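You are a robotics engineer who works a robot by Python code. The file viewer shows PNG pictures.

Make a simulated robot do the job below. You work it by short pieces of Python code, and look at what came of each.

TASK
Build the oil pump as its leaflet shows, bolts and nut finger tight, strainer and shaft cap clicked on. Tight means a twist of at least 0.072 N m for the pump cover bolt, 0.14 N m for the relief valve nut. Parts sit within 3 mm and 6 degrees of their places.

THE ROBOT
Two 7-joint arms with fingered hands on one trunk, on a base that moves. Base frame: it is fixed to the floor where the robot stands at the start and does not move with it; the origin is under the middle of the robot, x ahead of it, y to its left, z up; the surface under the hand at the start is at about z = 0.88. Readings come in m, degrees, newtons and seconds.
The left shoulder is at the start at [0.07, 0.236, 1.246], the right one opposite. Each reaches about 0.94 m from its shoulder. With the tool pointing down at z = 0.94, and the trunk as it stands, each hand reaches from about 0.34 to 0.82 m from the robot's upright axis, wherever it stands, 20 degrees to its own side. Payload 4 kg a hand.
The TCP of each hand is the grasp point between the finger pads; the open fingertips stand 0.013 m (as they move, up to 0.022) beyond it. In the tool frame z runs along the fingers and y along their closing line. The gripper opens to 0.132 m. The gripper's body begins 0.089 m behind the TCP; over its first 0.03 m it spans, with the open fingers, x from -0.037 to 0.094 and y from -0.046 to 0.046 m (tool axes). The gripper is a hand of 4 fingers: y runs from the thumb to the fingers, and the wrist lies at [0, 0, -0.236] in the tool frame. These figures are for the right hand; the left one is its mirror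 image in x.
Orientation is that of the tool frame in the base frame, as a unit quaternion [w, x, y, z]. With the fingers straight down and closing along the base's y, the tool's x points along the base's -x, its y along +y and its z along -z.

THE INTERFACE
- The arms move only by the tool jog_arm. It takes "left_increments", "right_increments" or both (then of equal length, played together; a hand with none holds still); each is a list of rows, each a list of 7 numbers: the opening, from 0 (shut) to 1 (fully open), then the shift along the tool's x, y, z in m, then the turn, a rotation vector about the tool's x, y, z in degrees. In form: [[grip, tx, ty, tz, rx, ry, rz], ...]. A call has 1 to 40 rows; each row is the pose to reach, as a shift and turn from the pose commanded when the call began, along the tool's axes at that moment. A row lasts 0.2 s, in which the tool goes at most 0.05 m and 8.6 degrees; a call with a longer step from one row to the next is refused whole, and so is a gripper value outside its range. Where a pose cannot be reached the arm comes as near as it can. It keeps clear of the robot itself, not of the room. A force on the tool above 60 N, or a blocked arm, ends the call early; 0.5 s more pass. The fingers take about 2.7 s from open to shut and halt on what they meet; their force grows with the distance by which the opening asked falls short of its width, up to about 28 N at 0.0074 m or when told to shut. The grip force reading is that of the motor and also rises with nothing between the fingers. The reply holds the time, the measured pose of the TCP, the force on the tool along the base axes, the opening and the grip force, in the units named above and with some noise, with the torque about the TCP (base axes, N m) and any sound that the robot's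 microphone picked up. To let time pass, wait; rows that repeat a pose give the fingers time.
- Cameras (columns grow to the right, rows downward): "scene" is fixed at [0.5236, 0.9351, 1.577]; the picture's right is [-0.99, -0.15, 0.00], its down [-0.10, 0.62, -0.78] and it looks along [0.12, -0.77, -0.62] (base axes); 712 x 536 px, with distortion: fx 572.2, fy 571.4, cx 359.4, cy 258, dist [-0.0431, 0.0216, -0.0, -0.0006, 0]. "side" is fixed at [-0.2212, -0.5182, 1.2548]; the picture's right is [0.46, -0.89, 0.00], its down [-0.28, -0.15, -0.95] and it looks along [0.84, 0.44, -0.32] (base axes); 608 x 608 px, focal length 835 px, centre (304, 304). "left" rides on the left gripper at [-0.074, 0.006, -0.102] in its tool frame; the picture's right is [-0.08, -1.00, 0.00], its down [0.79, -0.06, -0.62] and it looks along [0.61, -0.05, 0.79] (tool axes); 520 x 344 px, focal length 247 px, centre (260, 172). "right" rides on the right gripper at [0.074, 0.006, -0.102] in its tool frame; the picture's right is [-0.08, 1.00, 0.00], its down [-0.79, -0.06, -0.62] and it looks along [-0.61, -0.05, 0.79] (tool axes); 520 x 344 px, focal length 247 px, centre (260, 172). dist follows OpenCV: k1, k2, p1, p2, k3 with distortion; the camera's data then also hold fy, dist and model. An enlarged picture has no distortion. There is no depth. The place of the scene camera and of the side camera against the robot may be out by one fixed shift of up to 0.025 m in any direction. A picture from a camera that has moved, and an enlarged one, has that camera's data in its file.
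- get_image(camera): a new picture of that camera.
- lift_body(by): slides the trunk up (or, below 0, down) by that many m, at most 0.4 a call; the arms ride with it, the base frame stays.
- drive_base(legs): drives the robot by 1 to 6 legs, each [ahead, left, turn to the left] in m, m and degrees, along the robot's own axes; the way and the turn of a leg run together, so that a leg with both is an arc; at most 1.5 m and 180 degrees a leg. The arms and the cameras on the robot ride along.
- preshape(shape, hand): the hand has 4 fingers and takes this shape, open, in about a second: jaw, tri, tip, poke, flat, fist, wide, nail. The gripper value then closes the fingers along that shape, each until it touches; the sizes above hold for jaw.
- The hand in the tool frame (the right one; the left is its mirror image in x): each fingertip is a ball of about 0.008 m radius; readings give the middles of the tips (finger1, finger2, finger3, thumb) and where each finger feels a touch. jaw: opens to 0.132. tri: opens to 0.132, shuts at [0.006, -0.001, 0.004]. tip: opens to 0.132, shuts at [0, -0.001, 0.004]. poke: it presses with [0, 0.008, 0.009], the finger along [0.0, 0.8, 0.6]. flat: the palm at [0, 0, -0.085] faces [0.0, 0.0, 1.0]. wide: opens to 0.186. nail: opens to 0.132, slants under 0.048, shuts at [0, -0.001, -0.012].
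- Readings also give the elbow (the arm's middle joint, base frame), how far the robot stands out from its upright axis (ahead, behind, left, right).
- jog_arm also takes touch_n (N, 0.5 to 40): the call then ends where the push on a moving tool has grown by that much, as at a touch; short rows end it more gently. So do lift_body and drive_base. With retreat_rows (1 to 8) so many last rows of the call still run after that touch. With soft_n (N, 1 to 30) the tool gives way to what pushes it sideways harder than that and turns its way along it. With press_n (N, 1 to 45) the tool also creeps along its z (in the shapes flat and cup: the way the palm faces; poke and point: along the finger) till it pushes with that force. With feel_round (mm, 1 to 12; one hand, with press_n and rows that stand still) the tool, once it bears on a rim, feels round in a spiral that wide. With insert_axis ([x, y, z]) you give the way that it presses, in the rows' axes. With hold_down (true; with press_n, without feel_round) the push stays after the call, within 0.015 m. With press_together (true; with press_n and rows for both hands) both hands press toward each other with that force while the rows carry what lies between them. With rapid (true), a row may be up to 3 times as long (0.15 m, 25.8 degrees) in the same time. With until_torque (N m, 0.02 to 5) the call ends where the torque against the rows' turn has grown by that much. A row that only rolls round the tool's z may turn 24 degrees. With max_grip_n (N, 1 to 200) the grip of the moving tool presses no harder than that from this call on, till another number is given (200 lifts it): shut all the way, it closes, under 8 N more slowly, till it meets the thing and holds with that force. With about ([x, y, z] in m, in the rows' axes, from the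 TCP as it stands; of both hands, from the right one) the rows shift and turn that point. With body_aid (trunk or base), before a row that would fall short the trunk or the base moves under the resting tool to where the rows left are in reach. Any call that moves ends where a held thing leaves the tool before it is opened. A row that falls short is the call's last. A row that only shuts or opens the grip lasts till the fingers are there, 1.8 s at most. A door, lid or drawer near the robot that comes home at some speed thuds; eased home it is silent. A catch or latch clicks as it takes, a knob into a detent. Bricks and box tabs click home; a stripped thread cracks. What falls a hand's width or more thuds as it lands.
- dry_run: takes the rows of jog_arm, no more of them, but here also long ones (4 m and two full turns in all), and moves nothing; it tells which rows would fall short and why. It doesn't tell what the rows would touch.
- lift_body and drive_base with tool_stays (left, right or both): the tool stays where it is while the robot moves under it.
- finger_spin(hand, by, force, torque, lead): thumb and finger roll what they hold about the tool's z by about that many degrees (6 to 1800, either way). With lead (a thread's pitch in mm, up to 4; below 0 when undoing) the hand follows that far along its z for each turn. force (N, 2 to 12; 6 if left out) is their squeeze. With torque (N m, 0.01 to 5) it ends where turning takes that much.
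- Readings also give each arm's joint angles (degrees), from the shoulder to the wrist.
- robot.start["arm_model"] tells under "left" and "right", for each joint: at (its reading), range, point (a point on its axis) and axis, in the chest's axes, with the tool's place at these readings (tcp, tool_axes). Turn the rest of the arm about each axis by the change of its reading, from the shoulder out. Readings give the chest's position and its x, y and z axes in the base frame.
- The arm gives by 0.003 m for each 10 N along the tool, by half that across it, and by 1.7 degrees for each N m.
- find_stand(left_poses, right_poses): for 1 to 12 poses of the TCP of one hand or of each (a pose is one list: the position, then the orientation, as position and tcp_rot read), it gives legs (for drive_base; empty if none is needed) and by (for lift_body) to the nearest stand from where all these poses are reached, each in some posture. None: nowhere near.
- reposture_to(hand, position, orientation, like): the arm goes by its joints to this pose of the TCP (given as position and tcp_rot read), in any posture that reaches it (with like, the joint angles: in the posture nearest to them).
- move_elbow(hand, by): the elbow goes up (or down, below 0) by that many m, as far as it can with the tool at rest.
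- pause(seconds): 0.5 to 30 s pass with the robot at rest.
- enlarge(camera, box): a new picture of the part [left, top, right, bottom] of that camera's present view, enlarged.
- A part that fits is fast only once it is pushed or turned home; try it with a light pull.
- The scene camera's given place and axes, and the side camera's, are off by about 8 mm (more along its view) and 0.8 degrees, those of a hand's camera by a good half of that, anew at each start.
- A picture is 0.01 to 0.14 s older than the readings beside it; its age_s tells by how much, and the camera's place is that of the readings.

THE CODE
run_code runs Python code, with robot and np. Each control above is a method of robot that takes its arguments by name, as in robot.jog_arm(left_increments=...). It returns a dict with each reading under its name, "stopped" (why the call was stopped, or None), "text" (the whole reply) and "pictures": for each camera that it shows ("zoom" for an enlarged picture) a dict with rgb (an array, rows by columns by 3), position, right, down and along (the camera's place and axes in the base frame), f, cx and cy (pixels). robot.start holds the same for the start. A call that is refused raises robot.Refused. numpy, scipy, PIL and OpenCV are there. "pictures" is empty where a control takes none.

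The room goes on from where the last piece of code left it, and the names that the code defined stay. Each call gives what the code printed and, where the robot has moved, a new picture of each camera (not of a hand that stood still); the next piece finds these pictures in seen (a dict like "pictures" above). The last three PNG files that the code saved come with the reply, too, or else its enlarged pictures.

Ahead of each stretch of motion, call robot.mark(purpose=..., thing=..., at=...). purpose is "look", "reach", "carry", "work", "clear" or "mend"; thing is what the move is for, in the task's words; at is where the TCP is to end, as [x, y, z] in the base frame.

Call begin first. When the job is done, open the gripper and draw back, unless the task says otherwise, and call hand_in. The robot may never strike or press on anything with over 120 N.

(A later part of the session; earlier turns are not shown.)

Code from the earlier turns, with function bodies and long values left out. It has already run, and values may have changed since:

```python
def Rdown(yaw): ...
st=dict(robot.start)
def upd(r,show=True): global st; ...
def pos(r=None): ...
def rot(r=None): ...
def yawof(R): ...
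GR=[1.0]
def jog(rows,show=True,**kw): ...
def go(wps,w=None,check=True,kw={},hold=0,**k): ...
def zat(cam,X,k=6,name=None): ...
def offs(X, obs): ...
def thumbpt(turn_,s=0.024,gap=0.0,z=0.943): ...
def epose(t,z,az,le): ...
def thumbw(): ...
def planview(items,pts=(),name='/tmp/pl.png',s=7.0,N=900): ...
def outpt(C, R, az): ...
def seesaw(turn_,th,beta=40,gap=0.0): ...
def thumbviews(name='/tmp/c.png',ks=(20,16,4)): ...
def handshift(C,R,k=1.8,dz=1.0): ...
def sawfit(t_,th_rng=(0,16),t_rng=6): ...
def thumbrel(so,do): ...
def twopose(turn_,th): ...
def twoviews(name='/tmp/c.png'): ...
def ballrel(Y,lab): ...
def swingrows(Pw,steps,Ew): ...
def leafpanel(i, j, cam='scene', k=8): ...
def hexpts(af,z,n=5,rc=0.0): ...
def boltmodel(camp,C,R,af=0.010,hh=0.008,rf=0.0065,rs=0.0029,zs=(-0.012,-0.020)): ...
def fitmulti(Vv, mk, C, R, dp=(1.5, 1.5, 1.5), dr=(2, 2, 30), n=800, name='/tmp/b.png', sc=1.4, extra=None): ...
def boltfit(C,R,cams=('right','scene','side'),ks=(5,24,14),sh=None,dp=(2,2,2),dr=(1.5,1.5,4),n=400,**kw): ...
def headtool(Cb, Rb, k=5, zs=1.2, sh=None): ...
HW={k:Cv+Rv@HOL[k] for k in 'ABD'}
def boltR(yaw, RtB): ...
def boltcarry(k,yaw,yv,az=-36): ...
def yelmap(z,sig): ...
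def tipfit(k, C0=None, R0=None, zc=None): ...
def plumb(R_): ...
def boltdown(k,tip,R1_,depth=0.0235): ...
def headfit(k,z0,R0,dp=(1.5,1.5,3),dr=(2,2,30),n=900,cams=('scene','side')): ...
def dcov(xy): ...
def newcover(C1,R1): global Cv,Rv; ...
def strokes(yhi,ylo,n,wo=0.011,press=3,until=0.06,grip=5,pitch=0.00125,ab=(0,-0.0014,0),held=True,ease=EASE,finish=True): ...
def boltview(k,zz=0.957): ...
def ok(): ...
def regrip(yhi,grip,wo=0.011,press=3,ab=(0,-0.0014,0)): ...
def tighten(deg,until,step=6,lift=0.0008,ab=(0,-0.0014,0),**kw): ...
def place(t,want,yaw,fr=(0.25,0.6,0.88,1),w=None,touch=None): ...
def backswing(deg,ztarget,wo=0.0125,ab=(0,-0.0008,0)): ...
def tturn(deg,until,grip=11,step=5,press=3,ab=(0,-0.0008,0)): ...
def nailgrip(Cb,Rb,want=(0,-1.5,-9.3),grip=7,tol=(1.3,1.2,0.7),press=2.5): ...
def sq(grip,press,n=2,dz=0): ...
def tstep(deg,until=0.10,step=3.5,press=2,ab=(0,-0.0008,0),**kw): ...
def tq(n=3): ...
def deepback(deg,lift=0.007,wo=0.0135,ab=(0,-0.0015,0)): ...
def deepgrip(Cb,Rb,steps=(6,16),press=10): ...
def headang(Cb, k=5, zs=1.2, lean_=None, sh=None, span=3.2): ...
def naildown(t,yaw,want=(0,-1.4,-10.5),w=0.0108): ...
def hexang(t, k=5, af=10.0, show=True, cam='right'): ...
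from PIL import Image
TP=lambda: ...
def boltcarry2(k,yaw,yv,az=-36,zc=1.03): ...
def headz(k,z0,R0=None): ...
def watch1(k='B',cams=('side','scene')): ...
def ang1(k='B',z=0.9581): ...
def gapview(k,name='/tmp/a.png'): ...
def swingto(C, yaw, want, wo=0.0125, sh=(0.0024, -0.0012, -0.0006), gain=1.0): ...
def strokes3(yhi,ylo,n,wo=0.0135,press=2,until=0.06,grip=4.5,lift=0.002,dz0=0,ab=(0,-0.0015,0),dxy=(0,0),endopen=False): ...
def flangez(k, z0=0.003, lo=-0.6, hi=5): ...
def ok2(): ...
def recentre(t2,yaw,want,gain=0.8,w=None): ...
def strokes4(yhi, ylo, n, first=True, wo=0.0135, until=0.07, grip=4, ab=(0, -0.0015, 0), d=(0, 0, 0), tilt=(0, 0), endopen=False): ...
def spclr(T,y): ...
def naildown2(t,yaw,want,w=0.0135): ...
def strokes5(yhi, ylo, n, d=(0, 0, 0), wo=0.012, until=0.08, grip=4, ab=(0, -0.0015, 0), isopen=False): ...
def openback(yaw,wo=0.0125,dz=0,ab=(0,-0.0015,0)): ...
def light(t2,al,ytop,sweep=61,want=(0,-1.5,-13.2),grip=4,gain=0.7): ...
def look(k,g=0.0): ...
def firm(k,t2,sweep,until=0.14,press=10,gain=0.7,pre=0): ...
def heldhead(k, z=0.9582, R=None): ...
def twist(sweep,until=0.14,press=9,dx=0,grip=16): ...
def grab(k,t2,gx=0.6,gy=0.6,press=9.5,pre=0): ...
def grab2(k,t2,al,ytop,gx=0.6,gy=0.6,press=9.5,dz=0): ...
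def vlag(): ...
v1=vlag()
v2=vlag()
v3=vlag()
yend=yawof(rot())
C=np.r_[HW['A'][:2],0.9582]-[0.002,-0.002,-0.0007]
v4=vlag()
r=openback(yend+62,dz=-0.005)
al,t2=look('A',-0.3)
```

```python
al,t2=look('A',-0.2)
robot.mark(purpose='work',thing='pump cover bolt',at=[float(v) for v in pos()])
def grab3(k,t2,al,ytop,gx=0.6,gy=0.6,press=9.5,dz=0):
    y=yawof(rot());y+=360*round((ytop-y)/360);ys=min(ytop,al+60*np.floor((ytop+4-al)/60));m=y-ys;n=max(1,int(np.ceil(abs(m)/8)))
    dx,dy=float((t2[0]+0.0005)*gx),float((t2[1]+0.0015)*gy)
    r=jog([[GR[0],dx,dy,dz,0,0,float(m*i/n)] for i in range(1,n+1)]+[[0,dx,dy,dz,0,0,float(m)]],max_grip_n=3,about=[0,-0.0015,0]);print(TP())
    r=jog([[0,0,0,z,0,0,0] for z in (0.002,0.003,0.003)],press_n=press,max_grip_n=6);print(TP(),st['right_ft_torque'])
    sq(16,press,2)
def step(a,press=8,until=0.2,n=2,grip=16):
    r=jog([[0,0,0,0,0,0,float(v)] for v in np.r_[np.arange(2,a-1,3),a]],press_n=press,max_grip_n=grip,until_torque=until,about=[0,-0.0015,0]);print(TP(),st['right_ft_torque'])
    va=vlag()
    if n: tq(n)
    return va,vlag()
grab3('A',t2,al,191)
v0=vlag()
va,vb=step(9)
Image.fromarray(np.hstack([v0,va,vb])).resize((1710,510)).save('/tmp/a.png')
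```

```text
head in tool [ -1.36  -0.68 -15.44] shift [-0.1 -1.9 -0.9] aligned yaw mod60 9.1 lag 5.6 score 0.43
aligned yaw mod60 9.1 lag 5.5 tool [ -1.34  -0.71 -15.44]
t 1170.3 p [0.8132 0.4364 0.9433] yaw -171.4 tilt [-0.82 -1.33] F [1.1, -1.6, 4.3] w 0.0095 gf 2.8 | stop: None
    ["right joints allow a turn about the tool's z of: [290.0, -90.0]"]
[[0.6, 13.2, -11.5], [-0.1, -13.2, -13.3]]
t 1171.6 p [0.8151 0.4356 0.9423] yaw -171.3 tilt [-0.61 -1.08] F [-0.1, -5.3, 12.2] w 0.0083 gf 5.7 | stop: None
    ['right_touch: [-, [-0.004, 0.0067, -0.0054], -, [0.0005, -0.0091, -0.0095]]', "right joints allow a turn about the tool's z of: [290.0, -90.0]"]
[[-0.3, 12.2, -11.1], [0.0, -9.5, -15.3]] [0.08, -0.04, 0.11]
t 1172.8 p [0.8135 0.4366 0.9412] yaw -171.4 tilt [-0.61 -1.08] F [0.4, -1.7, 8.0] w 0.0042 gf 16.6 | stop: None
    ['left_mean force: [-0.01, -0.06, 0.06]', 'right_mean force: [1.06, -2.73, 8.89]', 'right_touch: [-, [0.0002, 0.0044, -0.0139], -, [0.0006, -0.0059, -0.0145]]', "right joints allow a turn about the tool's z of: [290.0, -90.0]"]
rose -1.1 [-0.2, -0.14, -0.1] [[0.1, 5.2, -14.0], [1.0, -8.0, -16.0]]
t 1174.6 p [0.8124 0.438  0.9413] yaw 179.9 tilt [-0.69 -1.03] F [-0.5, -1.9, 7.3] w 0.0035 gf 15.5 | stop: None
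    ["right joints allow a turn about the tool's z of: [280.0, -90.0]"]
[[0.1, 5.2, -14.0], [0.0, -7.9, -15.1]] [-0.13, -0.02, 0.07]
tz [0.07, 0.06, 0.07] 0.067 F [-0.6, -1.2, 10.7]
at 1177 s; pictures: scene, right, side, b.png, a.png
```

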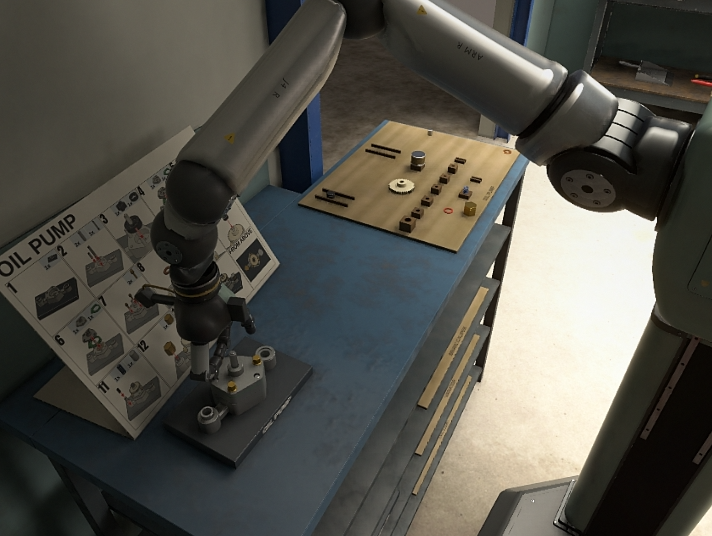

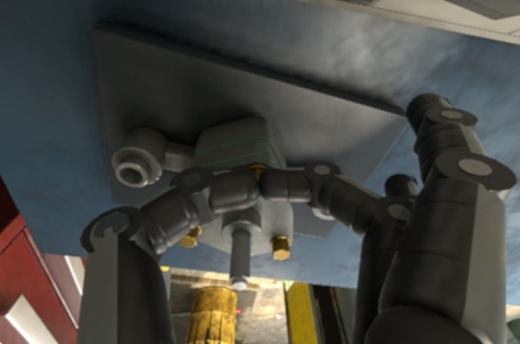

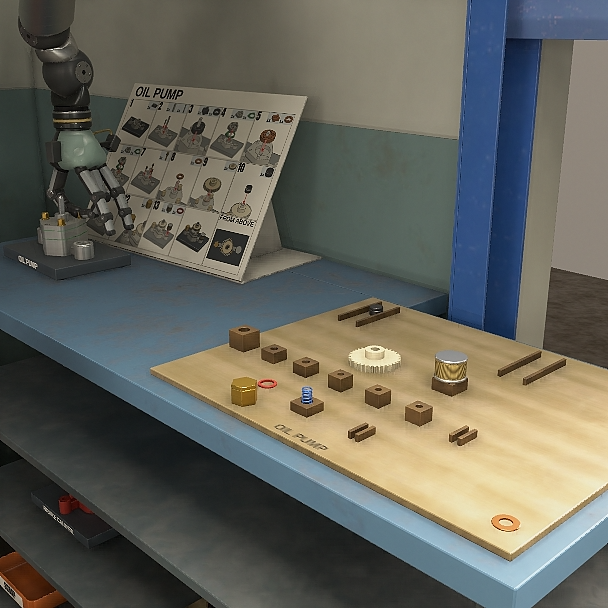

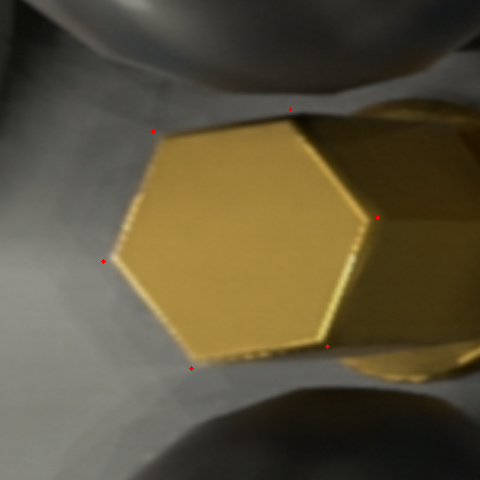

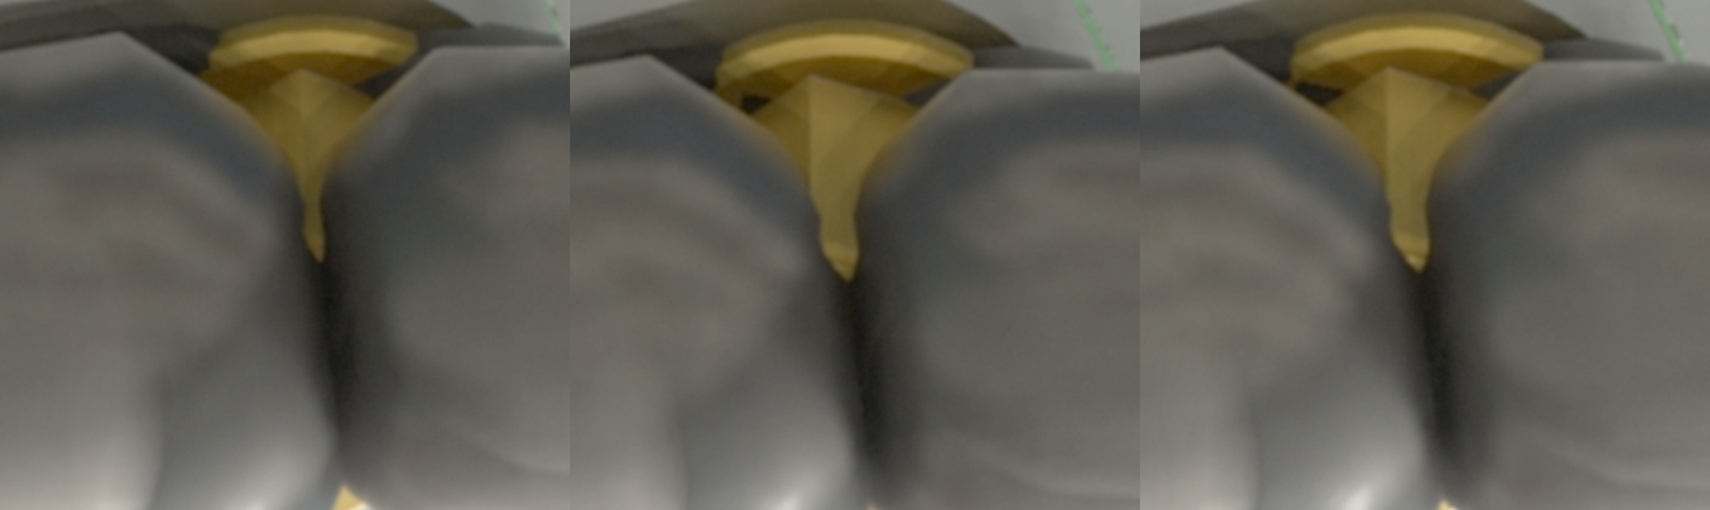

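```python
v0=vb
va,vb=step(6,until=0.14)
Image.fromarray(np.hstack([v0,va,vb])).resize((1710,510)).save('/tmp/a.png')
```

```text
t 1178.0 p [0.8128 0.4378 0.9416] yaw 177.3 tilt [-0.84 -1.47] F [1.3, -1.6, 0.7] w 0.0027 gf 16.2 | stop: stopped in row 2 (right hand): the torque grew by the amount asked; the commanded pose is now the measured one
    ['right_touch: [-, [0.0006, 0.005, -0.0135], -, [-0.0005, -0.0064, -0.0141]]', "right joints allow a turn about the tool's z of: [280.0, -100.0]", 'stopped in row 2 (right hand): the torque grew by the amount asked; the commanded pose is now the measured one']
[[0.1, 5.2, -14.0], [0.0, -7.9, -15.1]] [-0.15, -0.02, 0.04]
tz [0.04, 0.04, 0.06] 0.047 F [1.0, -1.3, 3.9]
at 1180 s; pictures: scene, side, a.png
```

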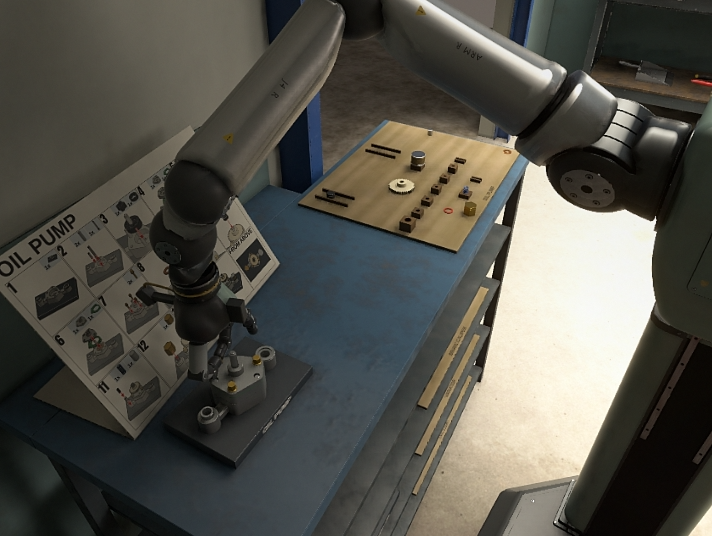

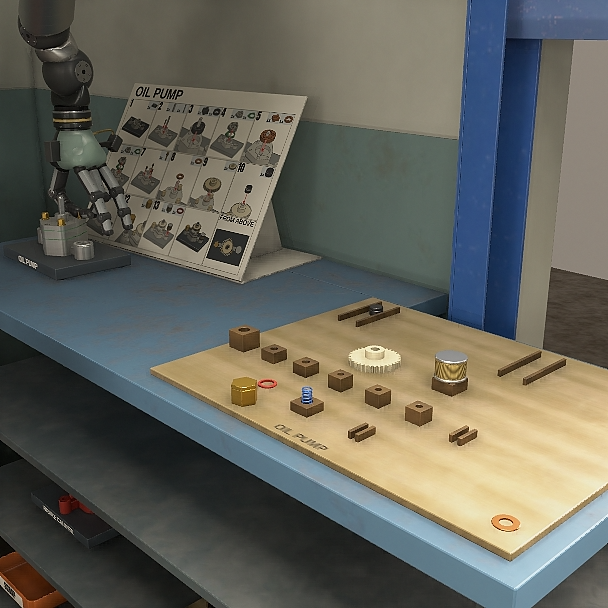

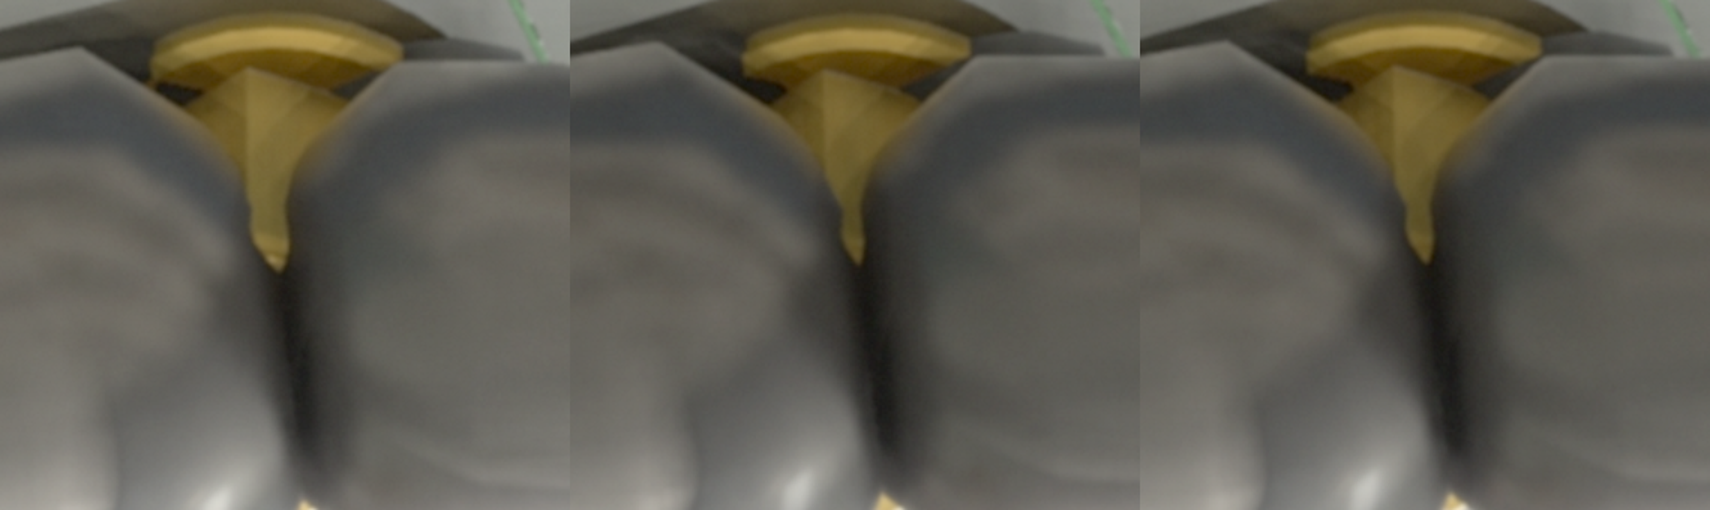

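```python
v0=vb
va,vb=step(9,until=0.3,n=3)
Image.fromarray(np.hstack([v0,va,vb])).resize((1710,510)).save('/tmp/a.png')
```

```text
t 1181.1 p [0.8125 0.438  0.9414] yaw 168.6 tilt [-0.69 -1.2 ] F [0.4, -1.1, 8.9] w 0.0033 gf 15.8 | stop: None
    ["right joints allow a turn about the tool's z of: [270.0, -110.0]"]
[[0.4, 7.2, -13.9], [0.0, -7.9, -15.1]] [-0.07, 0.04, 0.15]
tz [0.15, 0.14, 0.18, 0.17] 0.16 F [0.3, -1.2, 8.0]
at 1183 s; pictures: scene, right, side, a.png
```

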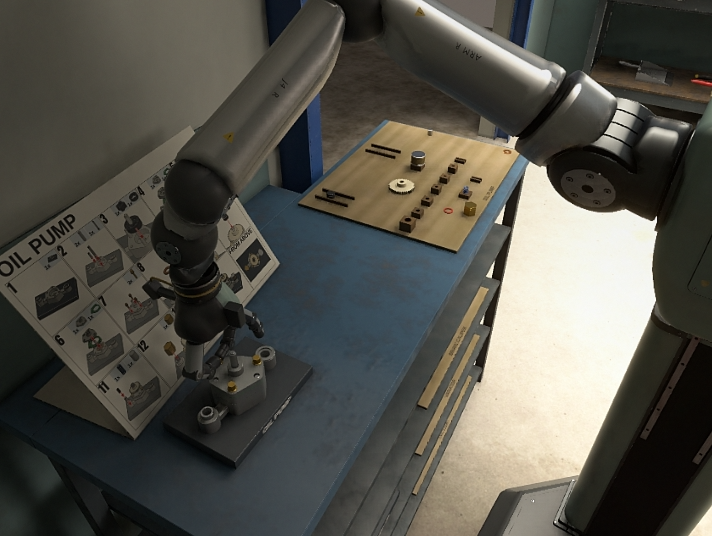

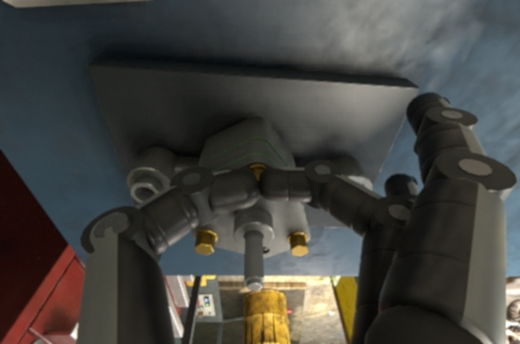

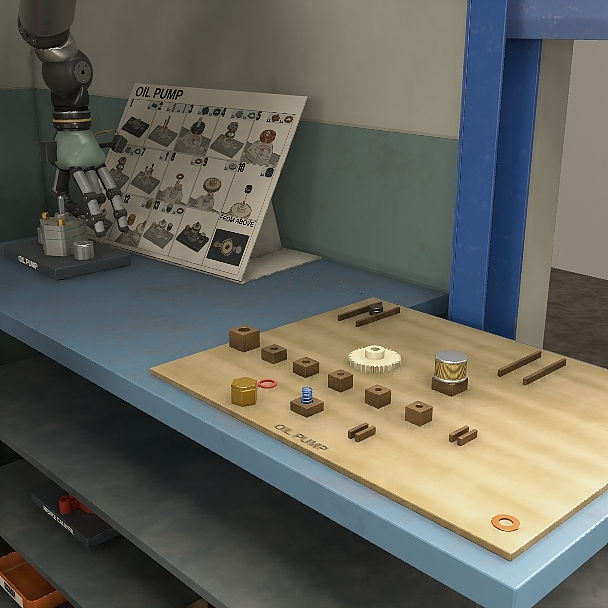

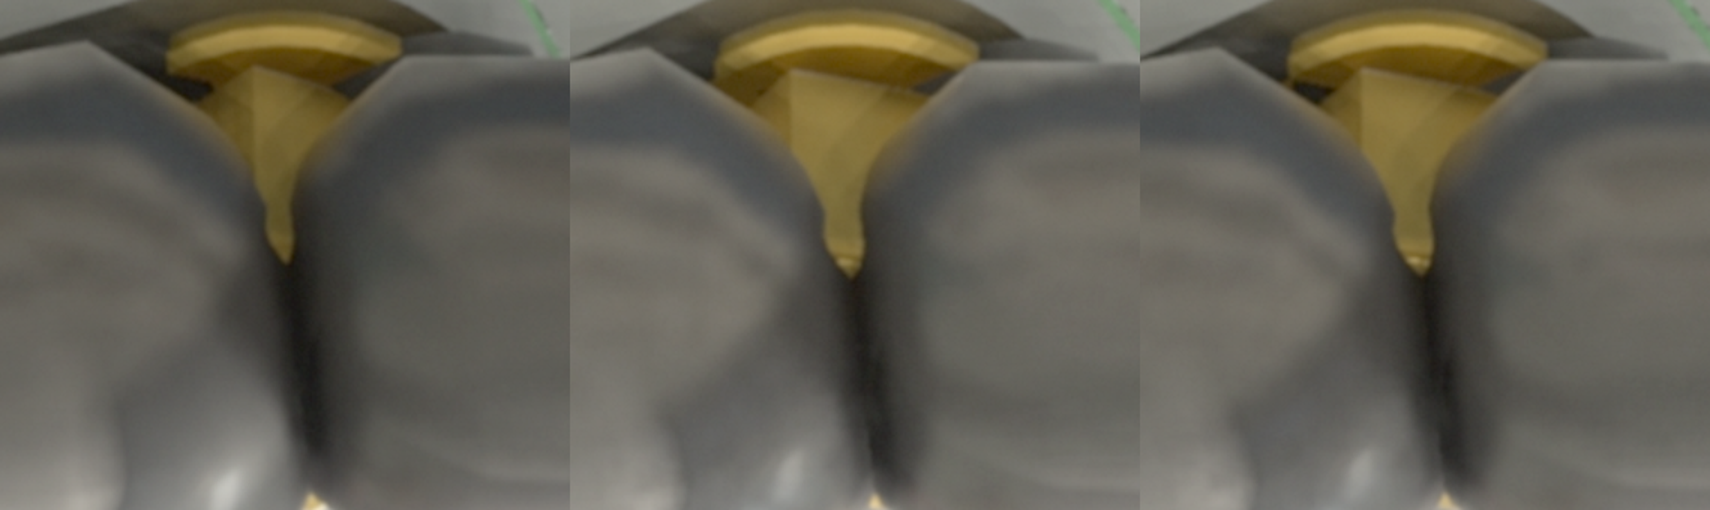

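```python
robot.mark(purpose='clear',thing='pump cover bolt',at=[float(v) for v in pos()+[0,0,0.026]])
g=0.017/0.132
r=jog([[g,0,0,-0.002,0,0,0],[g,0,0,-0.010,0,0,0],[g,0,0,-0.026,0,0,0]],max_grip_n=5)
ANG={}
for k in 'ABD':
    try: ANG[k]=[ang1(k)]
    except Exception as e: print(k,e)
print(ANG)
for k in 'ABD': flangez(k,lo=-1.2,hi=1.2)
```

```text
t 1184.4 p [0.8134 0.4377 0.9676] yaw 168.1 tilt [-0.59 -1.21] F [-0.1, -0.7, -0.3] w 0.0171 gf 0.1 | stop: None
    ["right joints allow a turn about the tool's z of: [270.0, -100.0]"]
head in tool [-0.95 -1.17  9.02] shift [ 1.5 -1.7 -0.5]
aligned yaw mod60 59.3 lag 11.2 tool [-1.04 -1.13  9.02]
head in tool [-53.55  19.42  10.04] shift [ 2.4 -1.3 -0.2]
aligned yaw mod60 58.0 lag 9.9 tool [-53.51  19.51  10.04]
head in tool [-45.01 -36.13   8.17] shift [ 2.3 -2.  -0.8]
aligned yaw mod60 53.4 lag 5.3 tool [-45.16 -36.09   8.17]
{'A': [np.float64(59.300048470172584)], 'B': [np.float64(57.96109785628351)], 'D': [np.float64(53.39408503267239)]}
gap A -0.1 side 0.5 score -0.145
gap B -0.1 side 0.8 score -0.159
gap D 0.4 side 0.6 score -0.123
at 1184 s; pictures: scene, right, side, b.png
```

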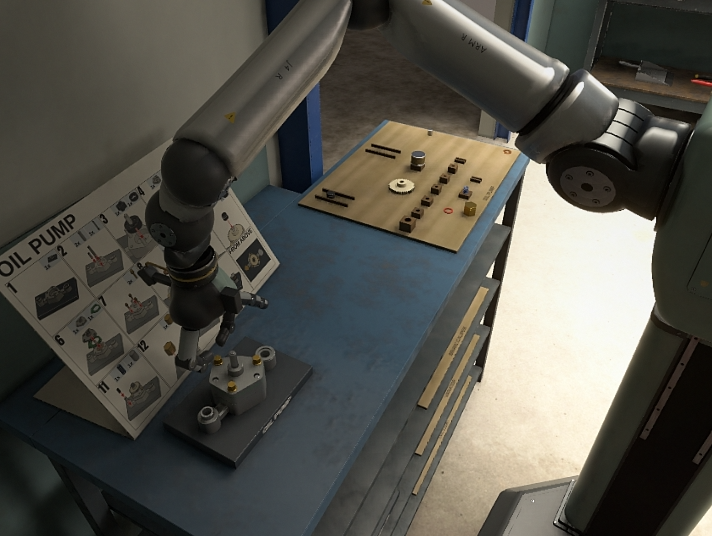

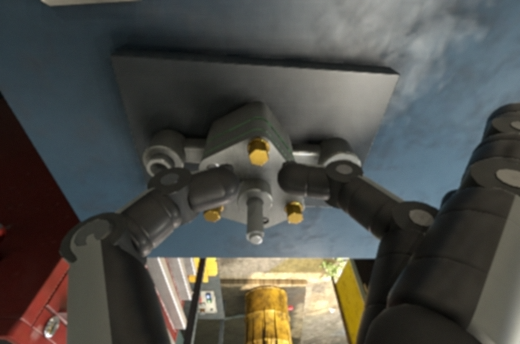

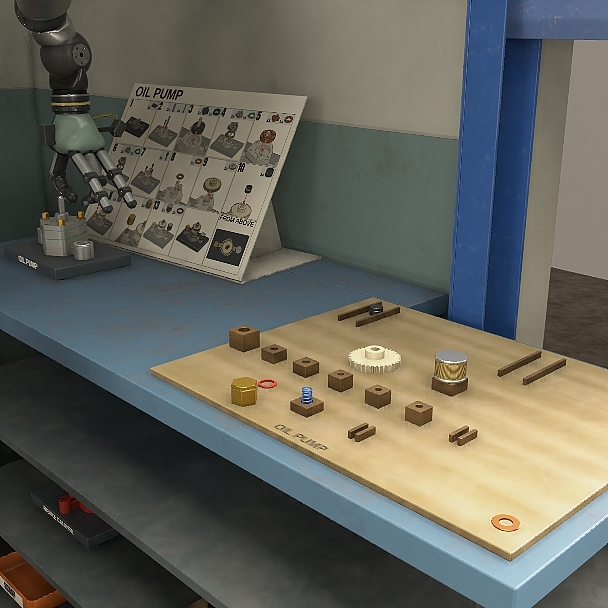

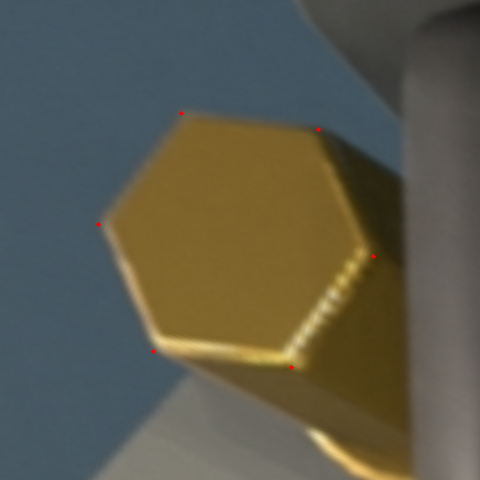

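```python
XD=pos()+rot()@np.array([-45.16,-36.09,8.17])*1e-3;XB=pos()+rot()@np.array([-53.51,19.51,10.04])*1e-3;XA=pos()+rot()@np.array([-1.04,-1.13,9.02])*1e-3
print(XD,XB,XA)
SHB=np.array([0.002,-0.0016,-0.0005])
R1=Rdown(113.4);tg=XD-R1@np.array([0,-1.5,0])*1e-3;tg[2]=0.9635
robot.mark(purpose='reach',thing='pump cover bolt',at=[float(tg[0]),float(tg[1]),0.946])
p=pos()
r=go([np.r_[p[:2]+[0.003,0.003],1.0],np.r_[tg[:2]+[0.003,0.003],1.0],tg],w=0.0145,yaw=113.4,R1=R1,rspan=(0.15,0.8),rnd=0.02,vmax=0.025)
al,t2=look('D',0.2)
```

```text
[0.7766 0.4822 0.9589] [0.7569 0.4295 0.9583] [0.8125 0.4388 0.9586]
t 1187.8 p [0.7755 0.4821 0.9597] yaw 113.8 tilt [-0.32 -0.07] F [-0.2, 0.0, -0.2] w 0.0153 gf 0.0 | stop: None
    ["right joints allow a turn about the tool's z of: [200.0, -160.0]"]
head in tool [ 1.56 -2.01  1.12] shift [ 1.1 -1.3 -0.1] aligned yaw mod60 51.9 lag -1.9 score 0.36
aligned yaw mod60 53.9 lag 0.1 tool [ 1.8  -1.67  1.12]
at 1188 s; pictures: scene, right, side, b.png
```

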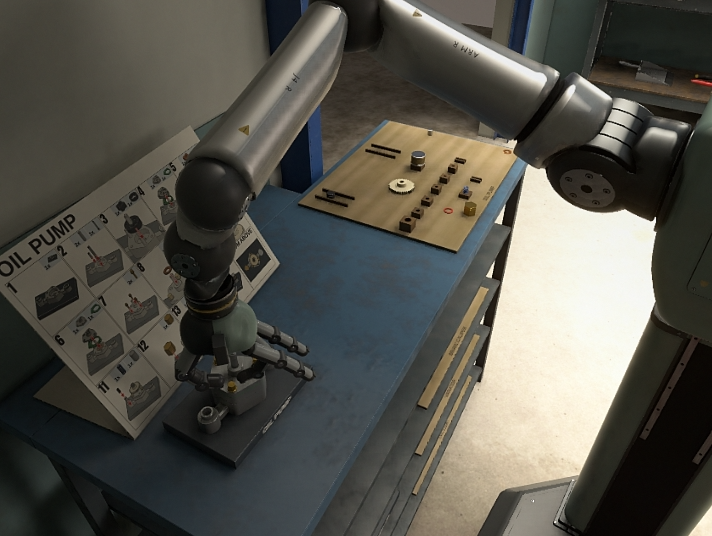

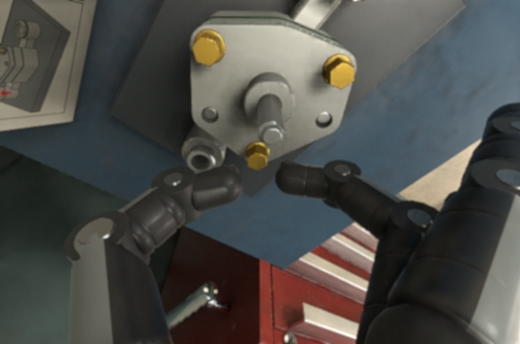

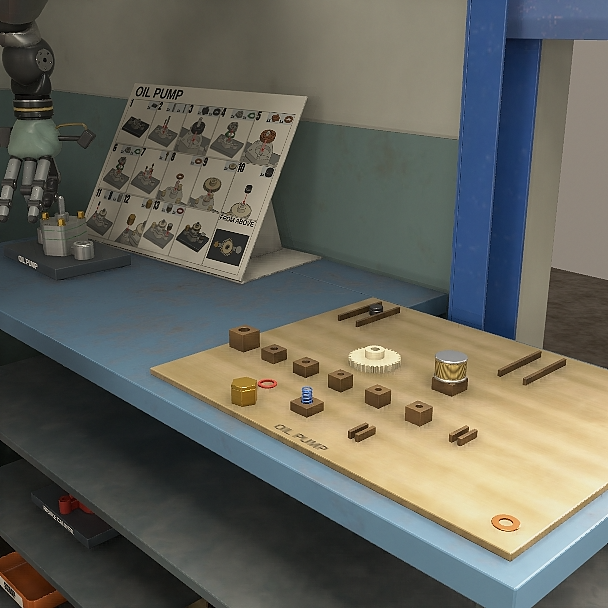

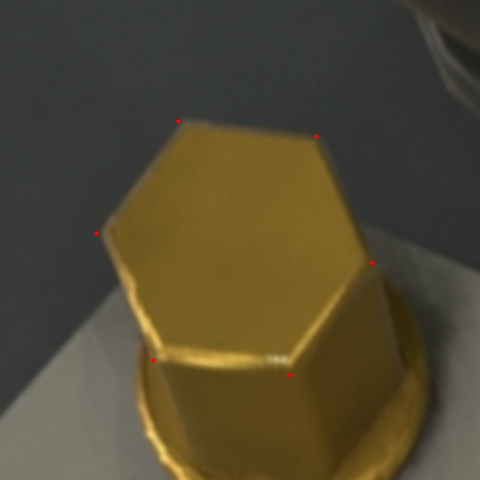

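```python
KK='D'
upd(robot.pause(seconds=0.5),False);al,t2=look('D',0.2)
d=t2-np.array([0,-1.5,-13.2])*1e-3;d[:2]*=0.8
g=0.013/0.132
r=jog([[g,float(d[0]),float(d[1]),float(d[2]*f),0,0,0] for f in (0.3,0.7,0.93,1)])
al,t2=look('D',0.2)
robot.mark(purpose='work',thing='pump cover bolt',at=[float(v) for v in pos()])
light(t2,al,116,sweep=50)
r=openback(124)
al,t2=look('D',0.1);flangez('D',lo=-1.2,hi=1.2)
```

```text
head in tool [ 2.05 -1.73  0.38] shift [ 1.2 -0.6 -0.6] aligned yaw mod60 56.3 lag 2.4 score 0.36
aligned yaw mod60 53.9 lag 0.0 tool [ 2.03 -1.64  0.38]
t 1189.5 p [0.7767 0.4809 0.9466] yaw 113.8 tilt [-0.38 -0.16] F [-0.2, 0.0, -0.5] w 0.0128 gf 0.0 | stop: None
    ["right joints allow a turn about the tool's z of: [200.0, -160.0]"]
head in tool [ -0.47  -2.14 -12.53] shift [ 0.5 -2.  -0.6] aligned yaw mod60 51.7 lag -2.2 score 0.31
aligned yaw mod60 53.9 lag 0.0 tool [ -0.26  -1.86 -12.53]
t 1191.7 p [0.7764 0.4817 0.9496] yaw 63.4 tilt [-0.1  -0.06] F [1.4, -0.3, 4.6] w 0.0059 gf 4.3 | stop: None
    ["right joints allow a turn about the tool's z of: [150.0, -210.0]"]
start 113.9 [0.0, -0.03, 0.01] [[0.9, 9.1, -11.7], [0.3, -13.2, -13.0]]
t 1193.8 p [0.7766 0.4805 0.9474] yaw 124.6 tilt [-0.41 -0.04] F [-0.1, 0.5, 0.5] w 0.0121 gf 0.0 | stop: None
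    ["right joints allow a turn about the tool's z of: [220.0, -150.0]"]
head in tool [  0.22  -1.81 -11.73] shift [ 0.7 -1.2 -0.7] aligned yaw mod60 6.6 lag 2.0 score 0.35
aligned yaw mod60 4.5 lag -0.1 tool [  0.19  -1.7  -11.73]
gap D 0.9 side 1.2 score -0.001
at 1194 s; pictures: scene, right, side, b.png
```

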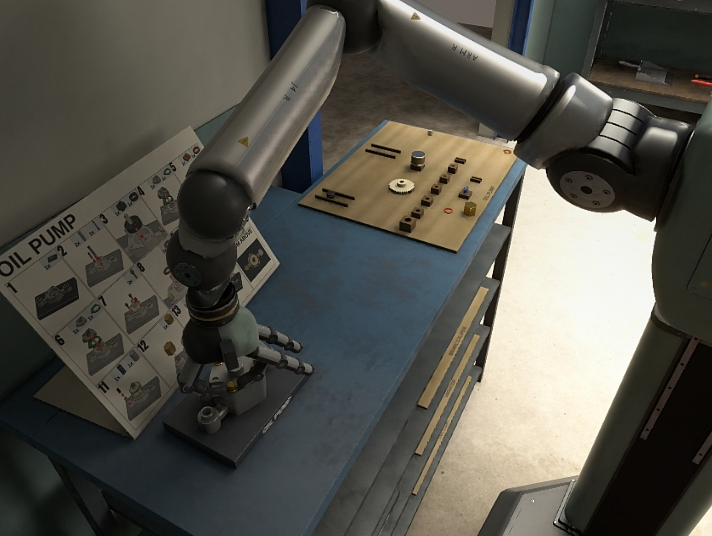

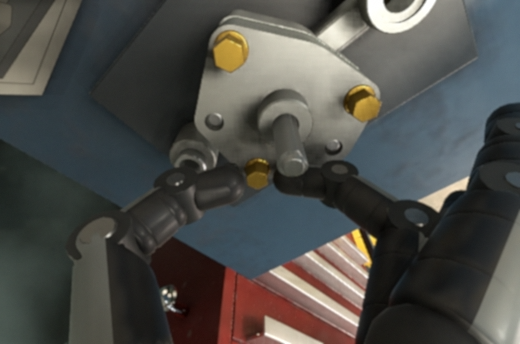

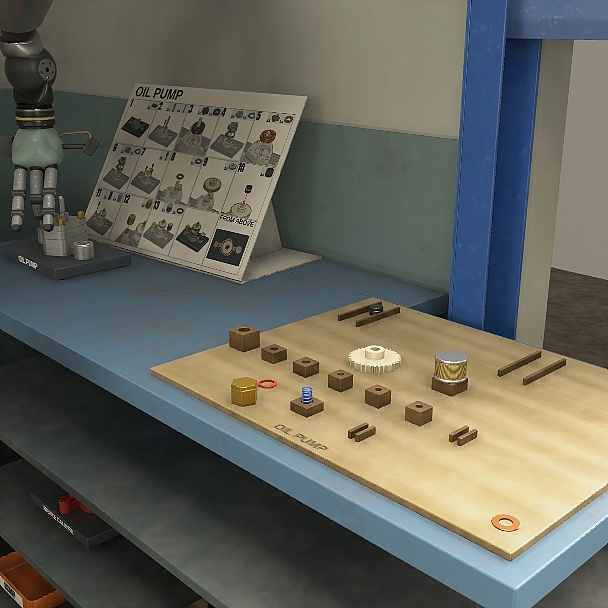

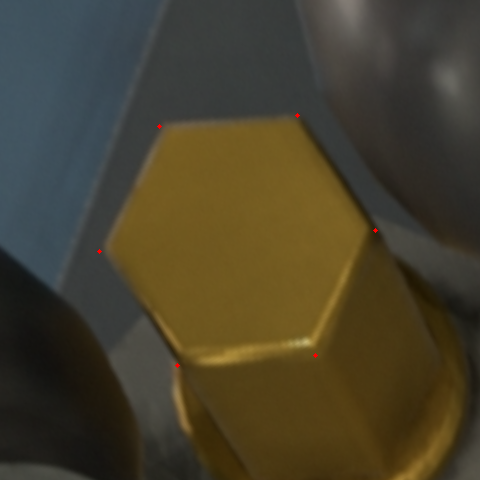

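```python
def lightloop(k,al,t2,ylo,yhi,n=3,sweep=50):
    for i in range(n):
        ys=light(t2,al,yhi,sweep=sweep);ye=ys-sweep
        yb=ye+60*np.floor((yhi-ye)/60)
        if st['stopped'] or not ok2(): print('check grip');return al,t2,False
        openback(yb);al2,t2=look(k,0);did=(al-al2+5)%60-5;print('== turned',round(did,1),'of',sweep);al=al2
        if did<sweep-7: return al,t2,True
    return al,t2,False
al,t2,hard=lightloop('D',al,t2,52,140,n=2,sweep=50)
```

```text
t 1195.7 p [0.7764 0.4821 0.9442] yaw 73.7 tilt [-0.09 -0.07] F [0.8, 1.0, -0.8] w 0.0023 gf 4.5 | stop: None
    ["right joints allow a turn about the tool's z of: [170.0, -200.0]"]
start 124.5 [0.04, -0.03, 0.04] [[-0.2, 6.6, -12.7], [-0.5, -9.5, -13.8]]
check grip
at 1196 s; pictures: scene, right, side
```

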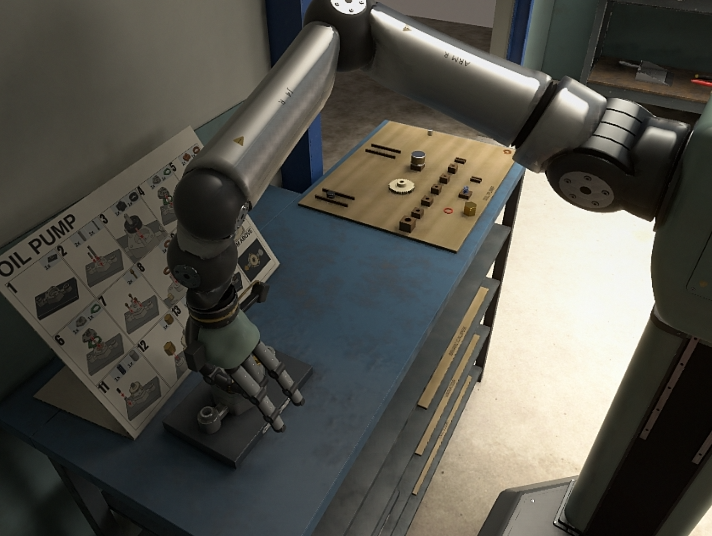

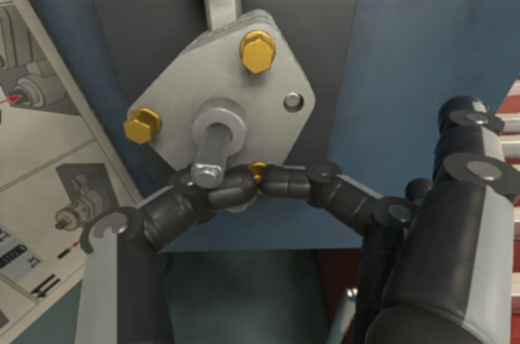

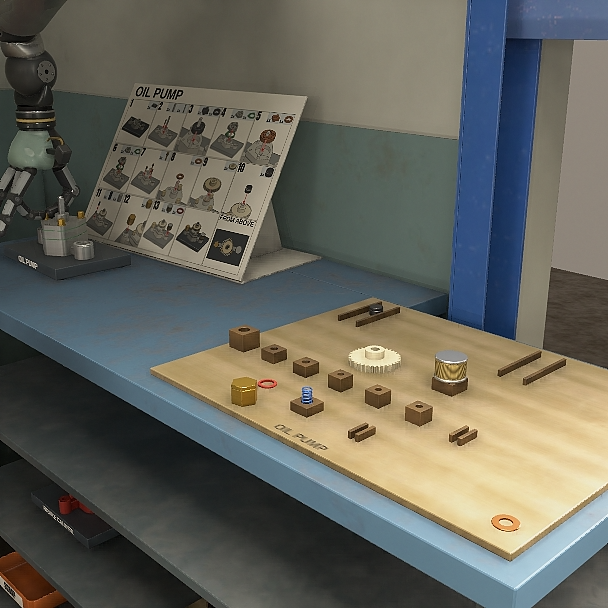

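```python
def ok2():
    tp=np.array(st['right_fingertips'])*1e3;s=tp[1,1]-tp[3,1]
    return (not st['stopped']) and 13<s<27 and np.hypot(*st['right_ft_force'][:2])<5
al0=al
openback(134,dz=-0.001);al,t2=look('D',0);print('turned',(al0-al+5)%60-5)
flangez('D',lo=-1.2,hi=1.2)
for k in 'AB': ANG[k].append(ang1(k))
print(ANG)
```

```text
t 1198.1 p [0.7788 0.4809 0.9478] yaw 134.5 tilt [-0.36  0.03] F [-0.1, 0.5, 0.3] w 0.0123 gf 0.1 | stop: None
    ["right joints allow a turn about the tool's z of: [230.0, -140.0]"]
head in tool [ -1.29  -0.54 -11.54] shift [ 0.7 -2.  -1. ] aligned yaw mod60 18.0 lag 3.5 score 0.40
aligned yaw mod60 17.8 lag 3.3 tool [ -1.39  -0.6  -11.54]
turned 46.69270535955408
gap D 1.15 side -0.5 score -0.001
head in tool [ 54.77   4.28 -12.  ] shift [-0.  -1.6 -1.5]
aligned yaw mod60 3.4 lag -11.0 tool [ 54.55   4.34 -12.  ]
head in tool [ 21.89  50.32 -10.65] shift [ 1.  -1.7 -0.5]
aligned yaw mod60 58.2 lag -16.3 tool [ 22.02  50.52 -10.65]
{'A': [np.float64(59.300048470172584), np.float64(3.412533446091878)], 'B': [np.float64(57.96109785628351), np.float64(58.18670515531872)], 'D': [np.float64(53.39408503267239)]}
at 1198 s; pictures: scene, right, side, b.png
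```

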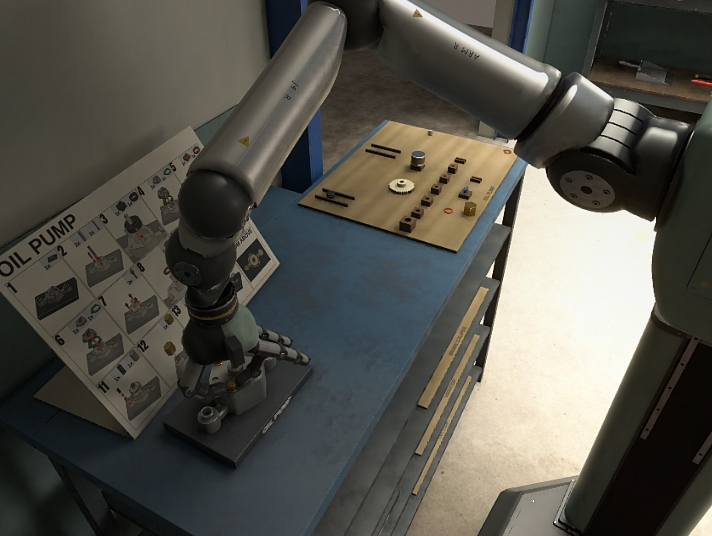

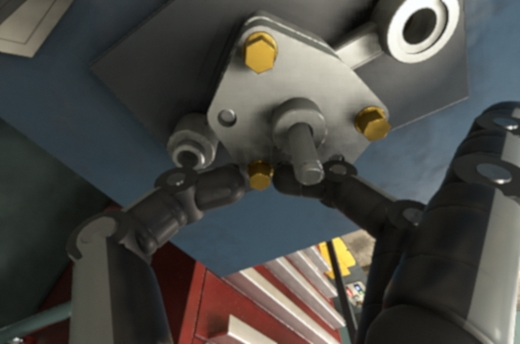

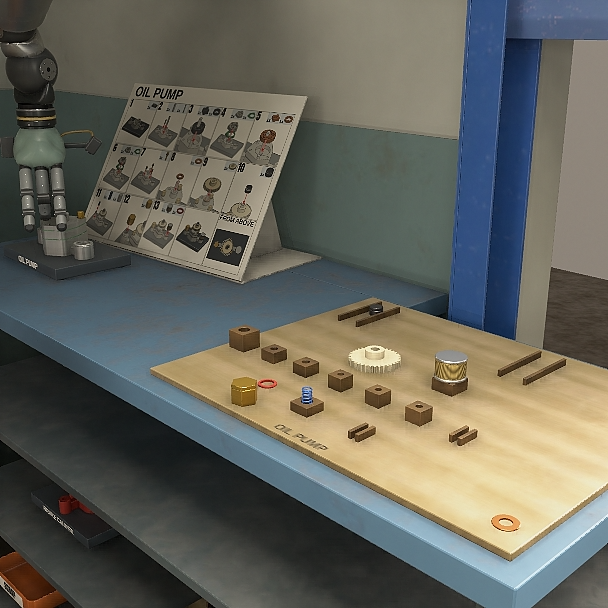

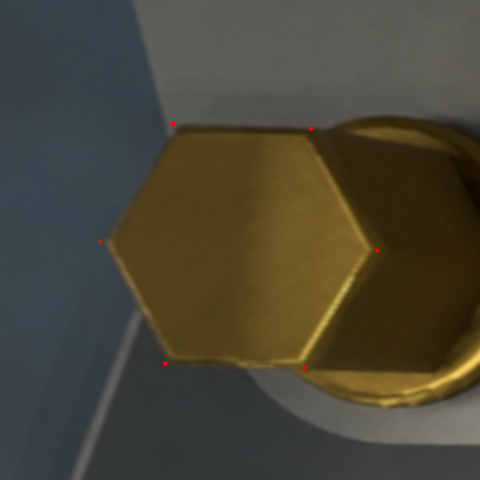

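```python
al0=al
ys=light(t2,al,140,sweep=50,want=(0,-1.5,-12.6))
openback(146);al,t2=look('D',0);print('turned',(al0-al+5)%60-5)
```

```text
t 1200.1 p [0.7759 0.4812 0.9479] yaw 87.4 tilt [-0.16  0.  ] F [1.8, 0.0, 4.2] w 0.0057 gf 3.5 | stop: None
    ['right_touch: [-, [-0.0022, 0.0028, -0.0052], -, [0.0005, -0.0072, -0.0049]]', "right joints allow a turn about the tool's z of: [180.0, -190.0]"]
start 137.8 [-0.01, 0.03, 0.0] [[-0.1, 8.2, -11.5], [0.1, -14.0, -12.9]]
t 1202.2 p [0.7769 0.4801 0.9464] yaw 146.3 tilt [-0.58  0.06] F [-1.0, -0.2, 2.0] w 0.0112 gf 0.0 | stop: None
    ["right joints allow a turn about the tool's z of: [240.0, -130.0]"]
head in tool [ -0.11  -1.52 -13.16] shift [ 1.3 -1.2 -1.2] aligned yaw mod60 37.3 lag 11.0 score 0.41
aligned yaw mod60 35.9 lag 9.6 tool [ -0.25  -1.54 -13.15]
turned 41.85162653657713
at 1202 s; pictures: scene, right, side, b.png
```

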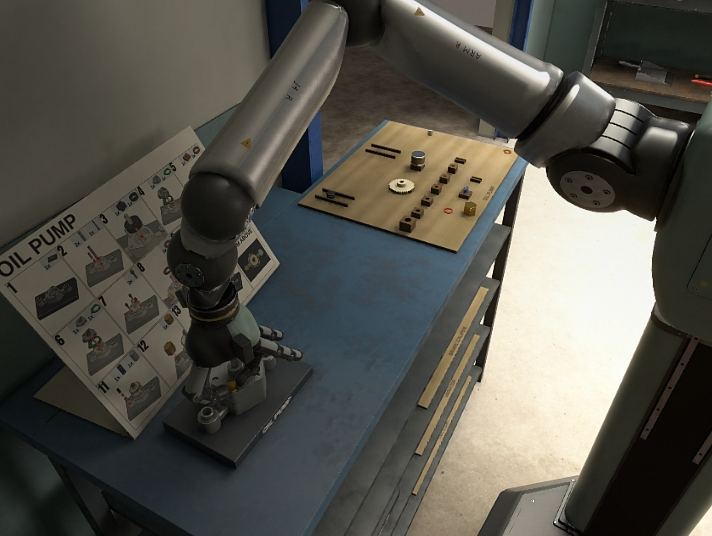

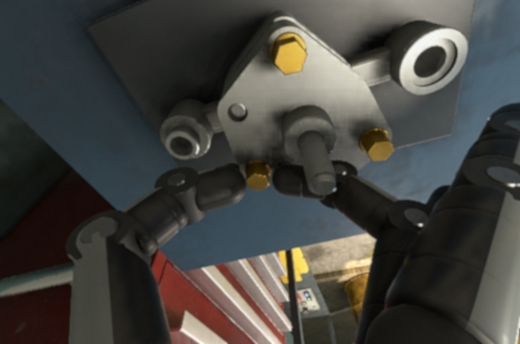

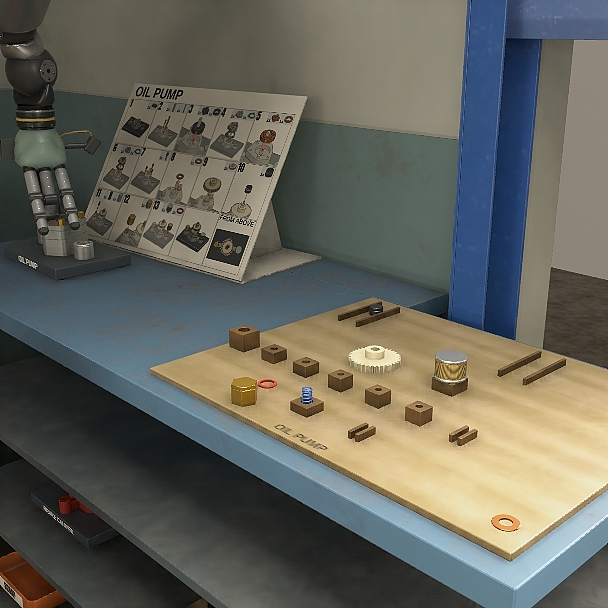

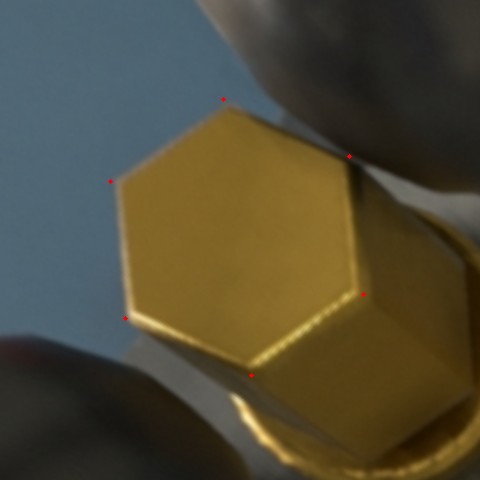

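```python
al0=al
ys=light(t2,al,147,sweep=32,want=(0,-1.5,-13.2)) if False else None
d=t2-np.array([0,-1.5,-13.2])*1e-3;d=[float(v) for v in d]
r=jog([[0]+d+[0,0,0]]+[[0]+d+[0,0,32*f] for f in (0.25,0.6,0.9,1)],max_grip_n=4,until_torque=0.2,about=[0,-0.0015,0]);print(TP(),st['right_ft_torque'])
r=jog([[0.0125/0.132,0,0,0,0,0,0],[0.0125/0.132,0,0,0,0,0,-4]],about=[0,-0.0015,0])
al,t2=look('D',0);print('turned',(al0-al+5)%60-5)
```

```text
t 1203.8 p [0.7755 0.4819 0.9433] yaw 113.9 tilt [-0.35  0.09] F [1.3, 1.3, 0.4] w 0.0031 gf 4.3 | stop: None
    ["right joints allow a turn about the tool's z of: [210.0, -160.0]"]
[[0.0, 7.8, -13.1], [0.0, -10.1, -13.5]] [0.0, 0.04, 0.03]
t 1205.3 p [0.7762 0.4817 0.9449] yaw 118.0 tilt [-0.45  0.14] F [-0.7, 0.5, 3.3] w 0.0133 gf 0.0 | stop: None
    ["right joints allow a turn about the tool's z of: [210.0, -160.0]"]
head in tool [  1.63  -1.87 -14.66] shift [ 0.3 -0.9 -1.2] aligned yaw mod60 57.4 lag -0.6 score 0.34
aligned yaw mod60 56.8 lag -1.2 tool [  1.42  -1.76 -14.66]
turned 39.08811056274677
at 1205 s; pictures: scene, right, side, b.png
```

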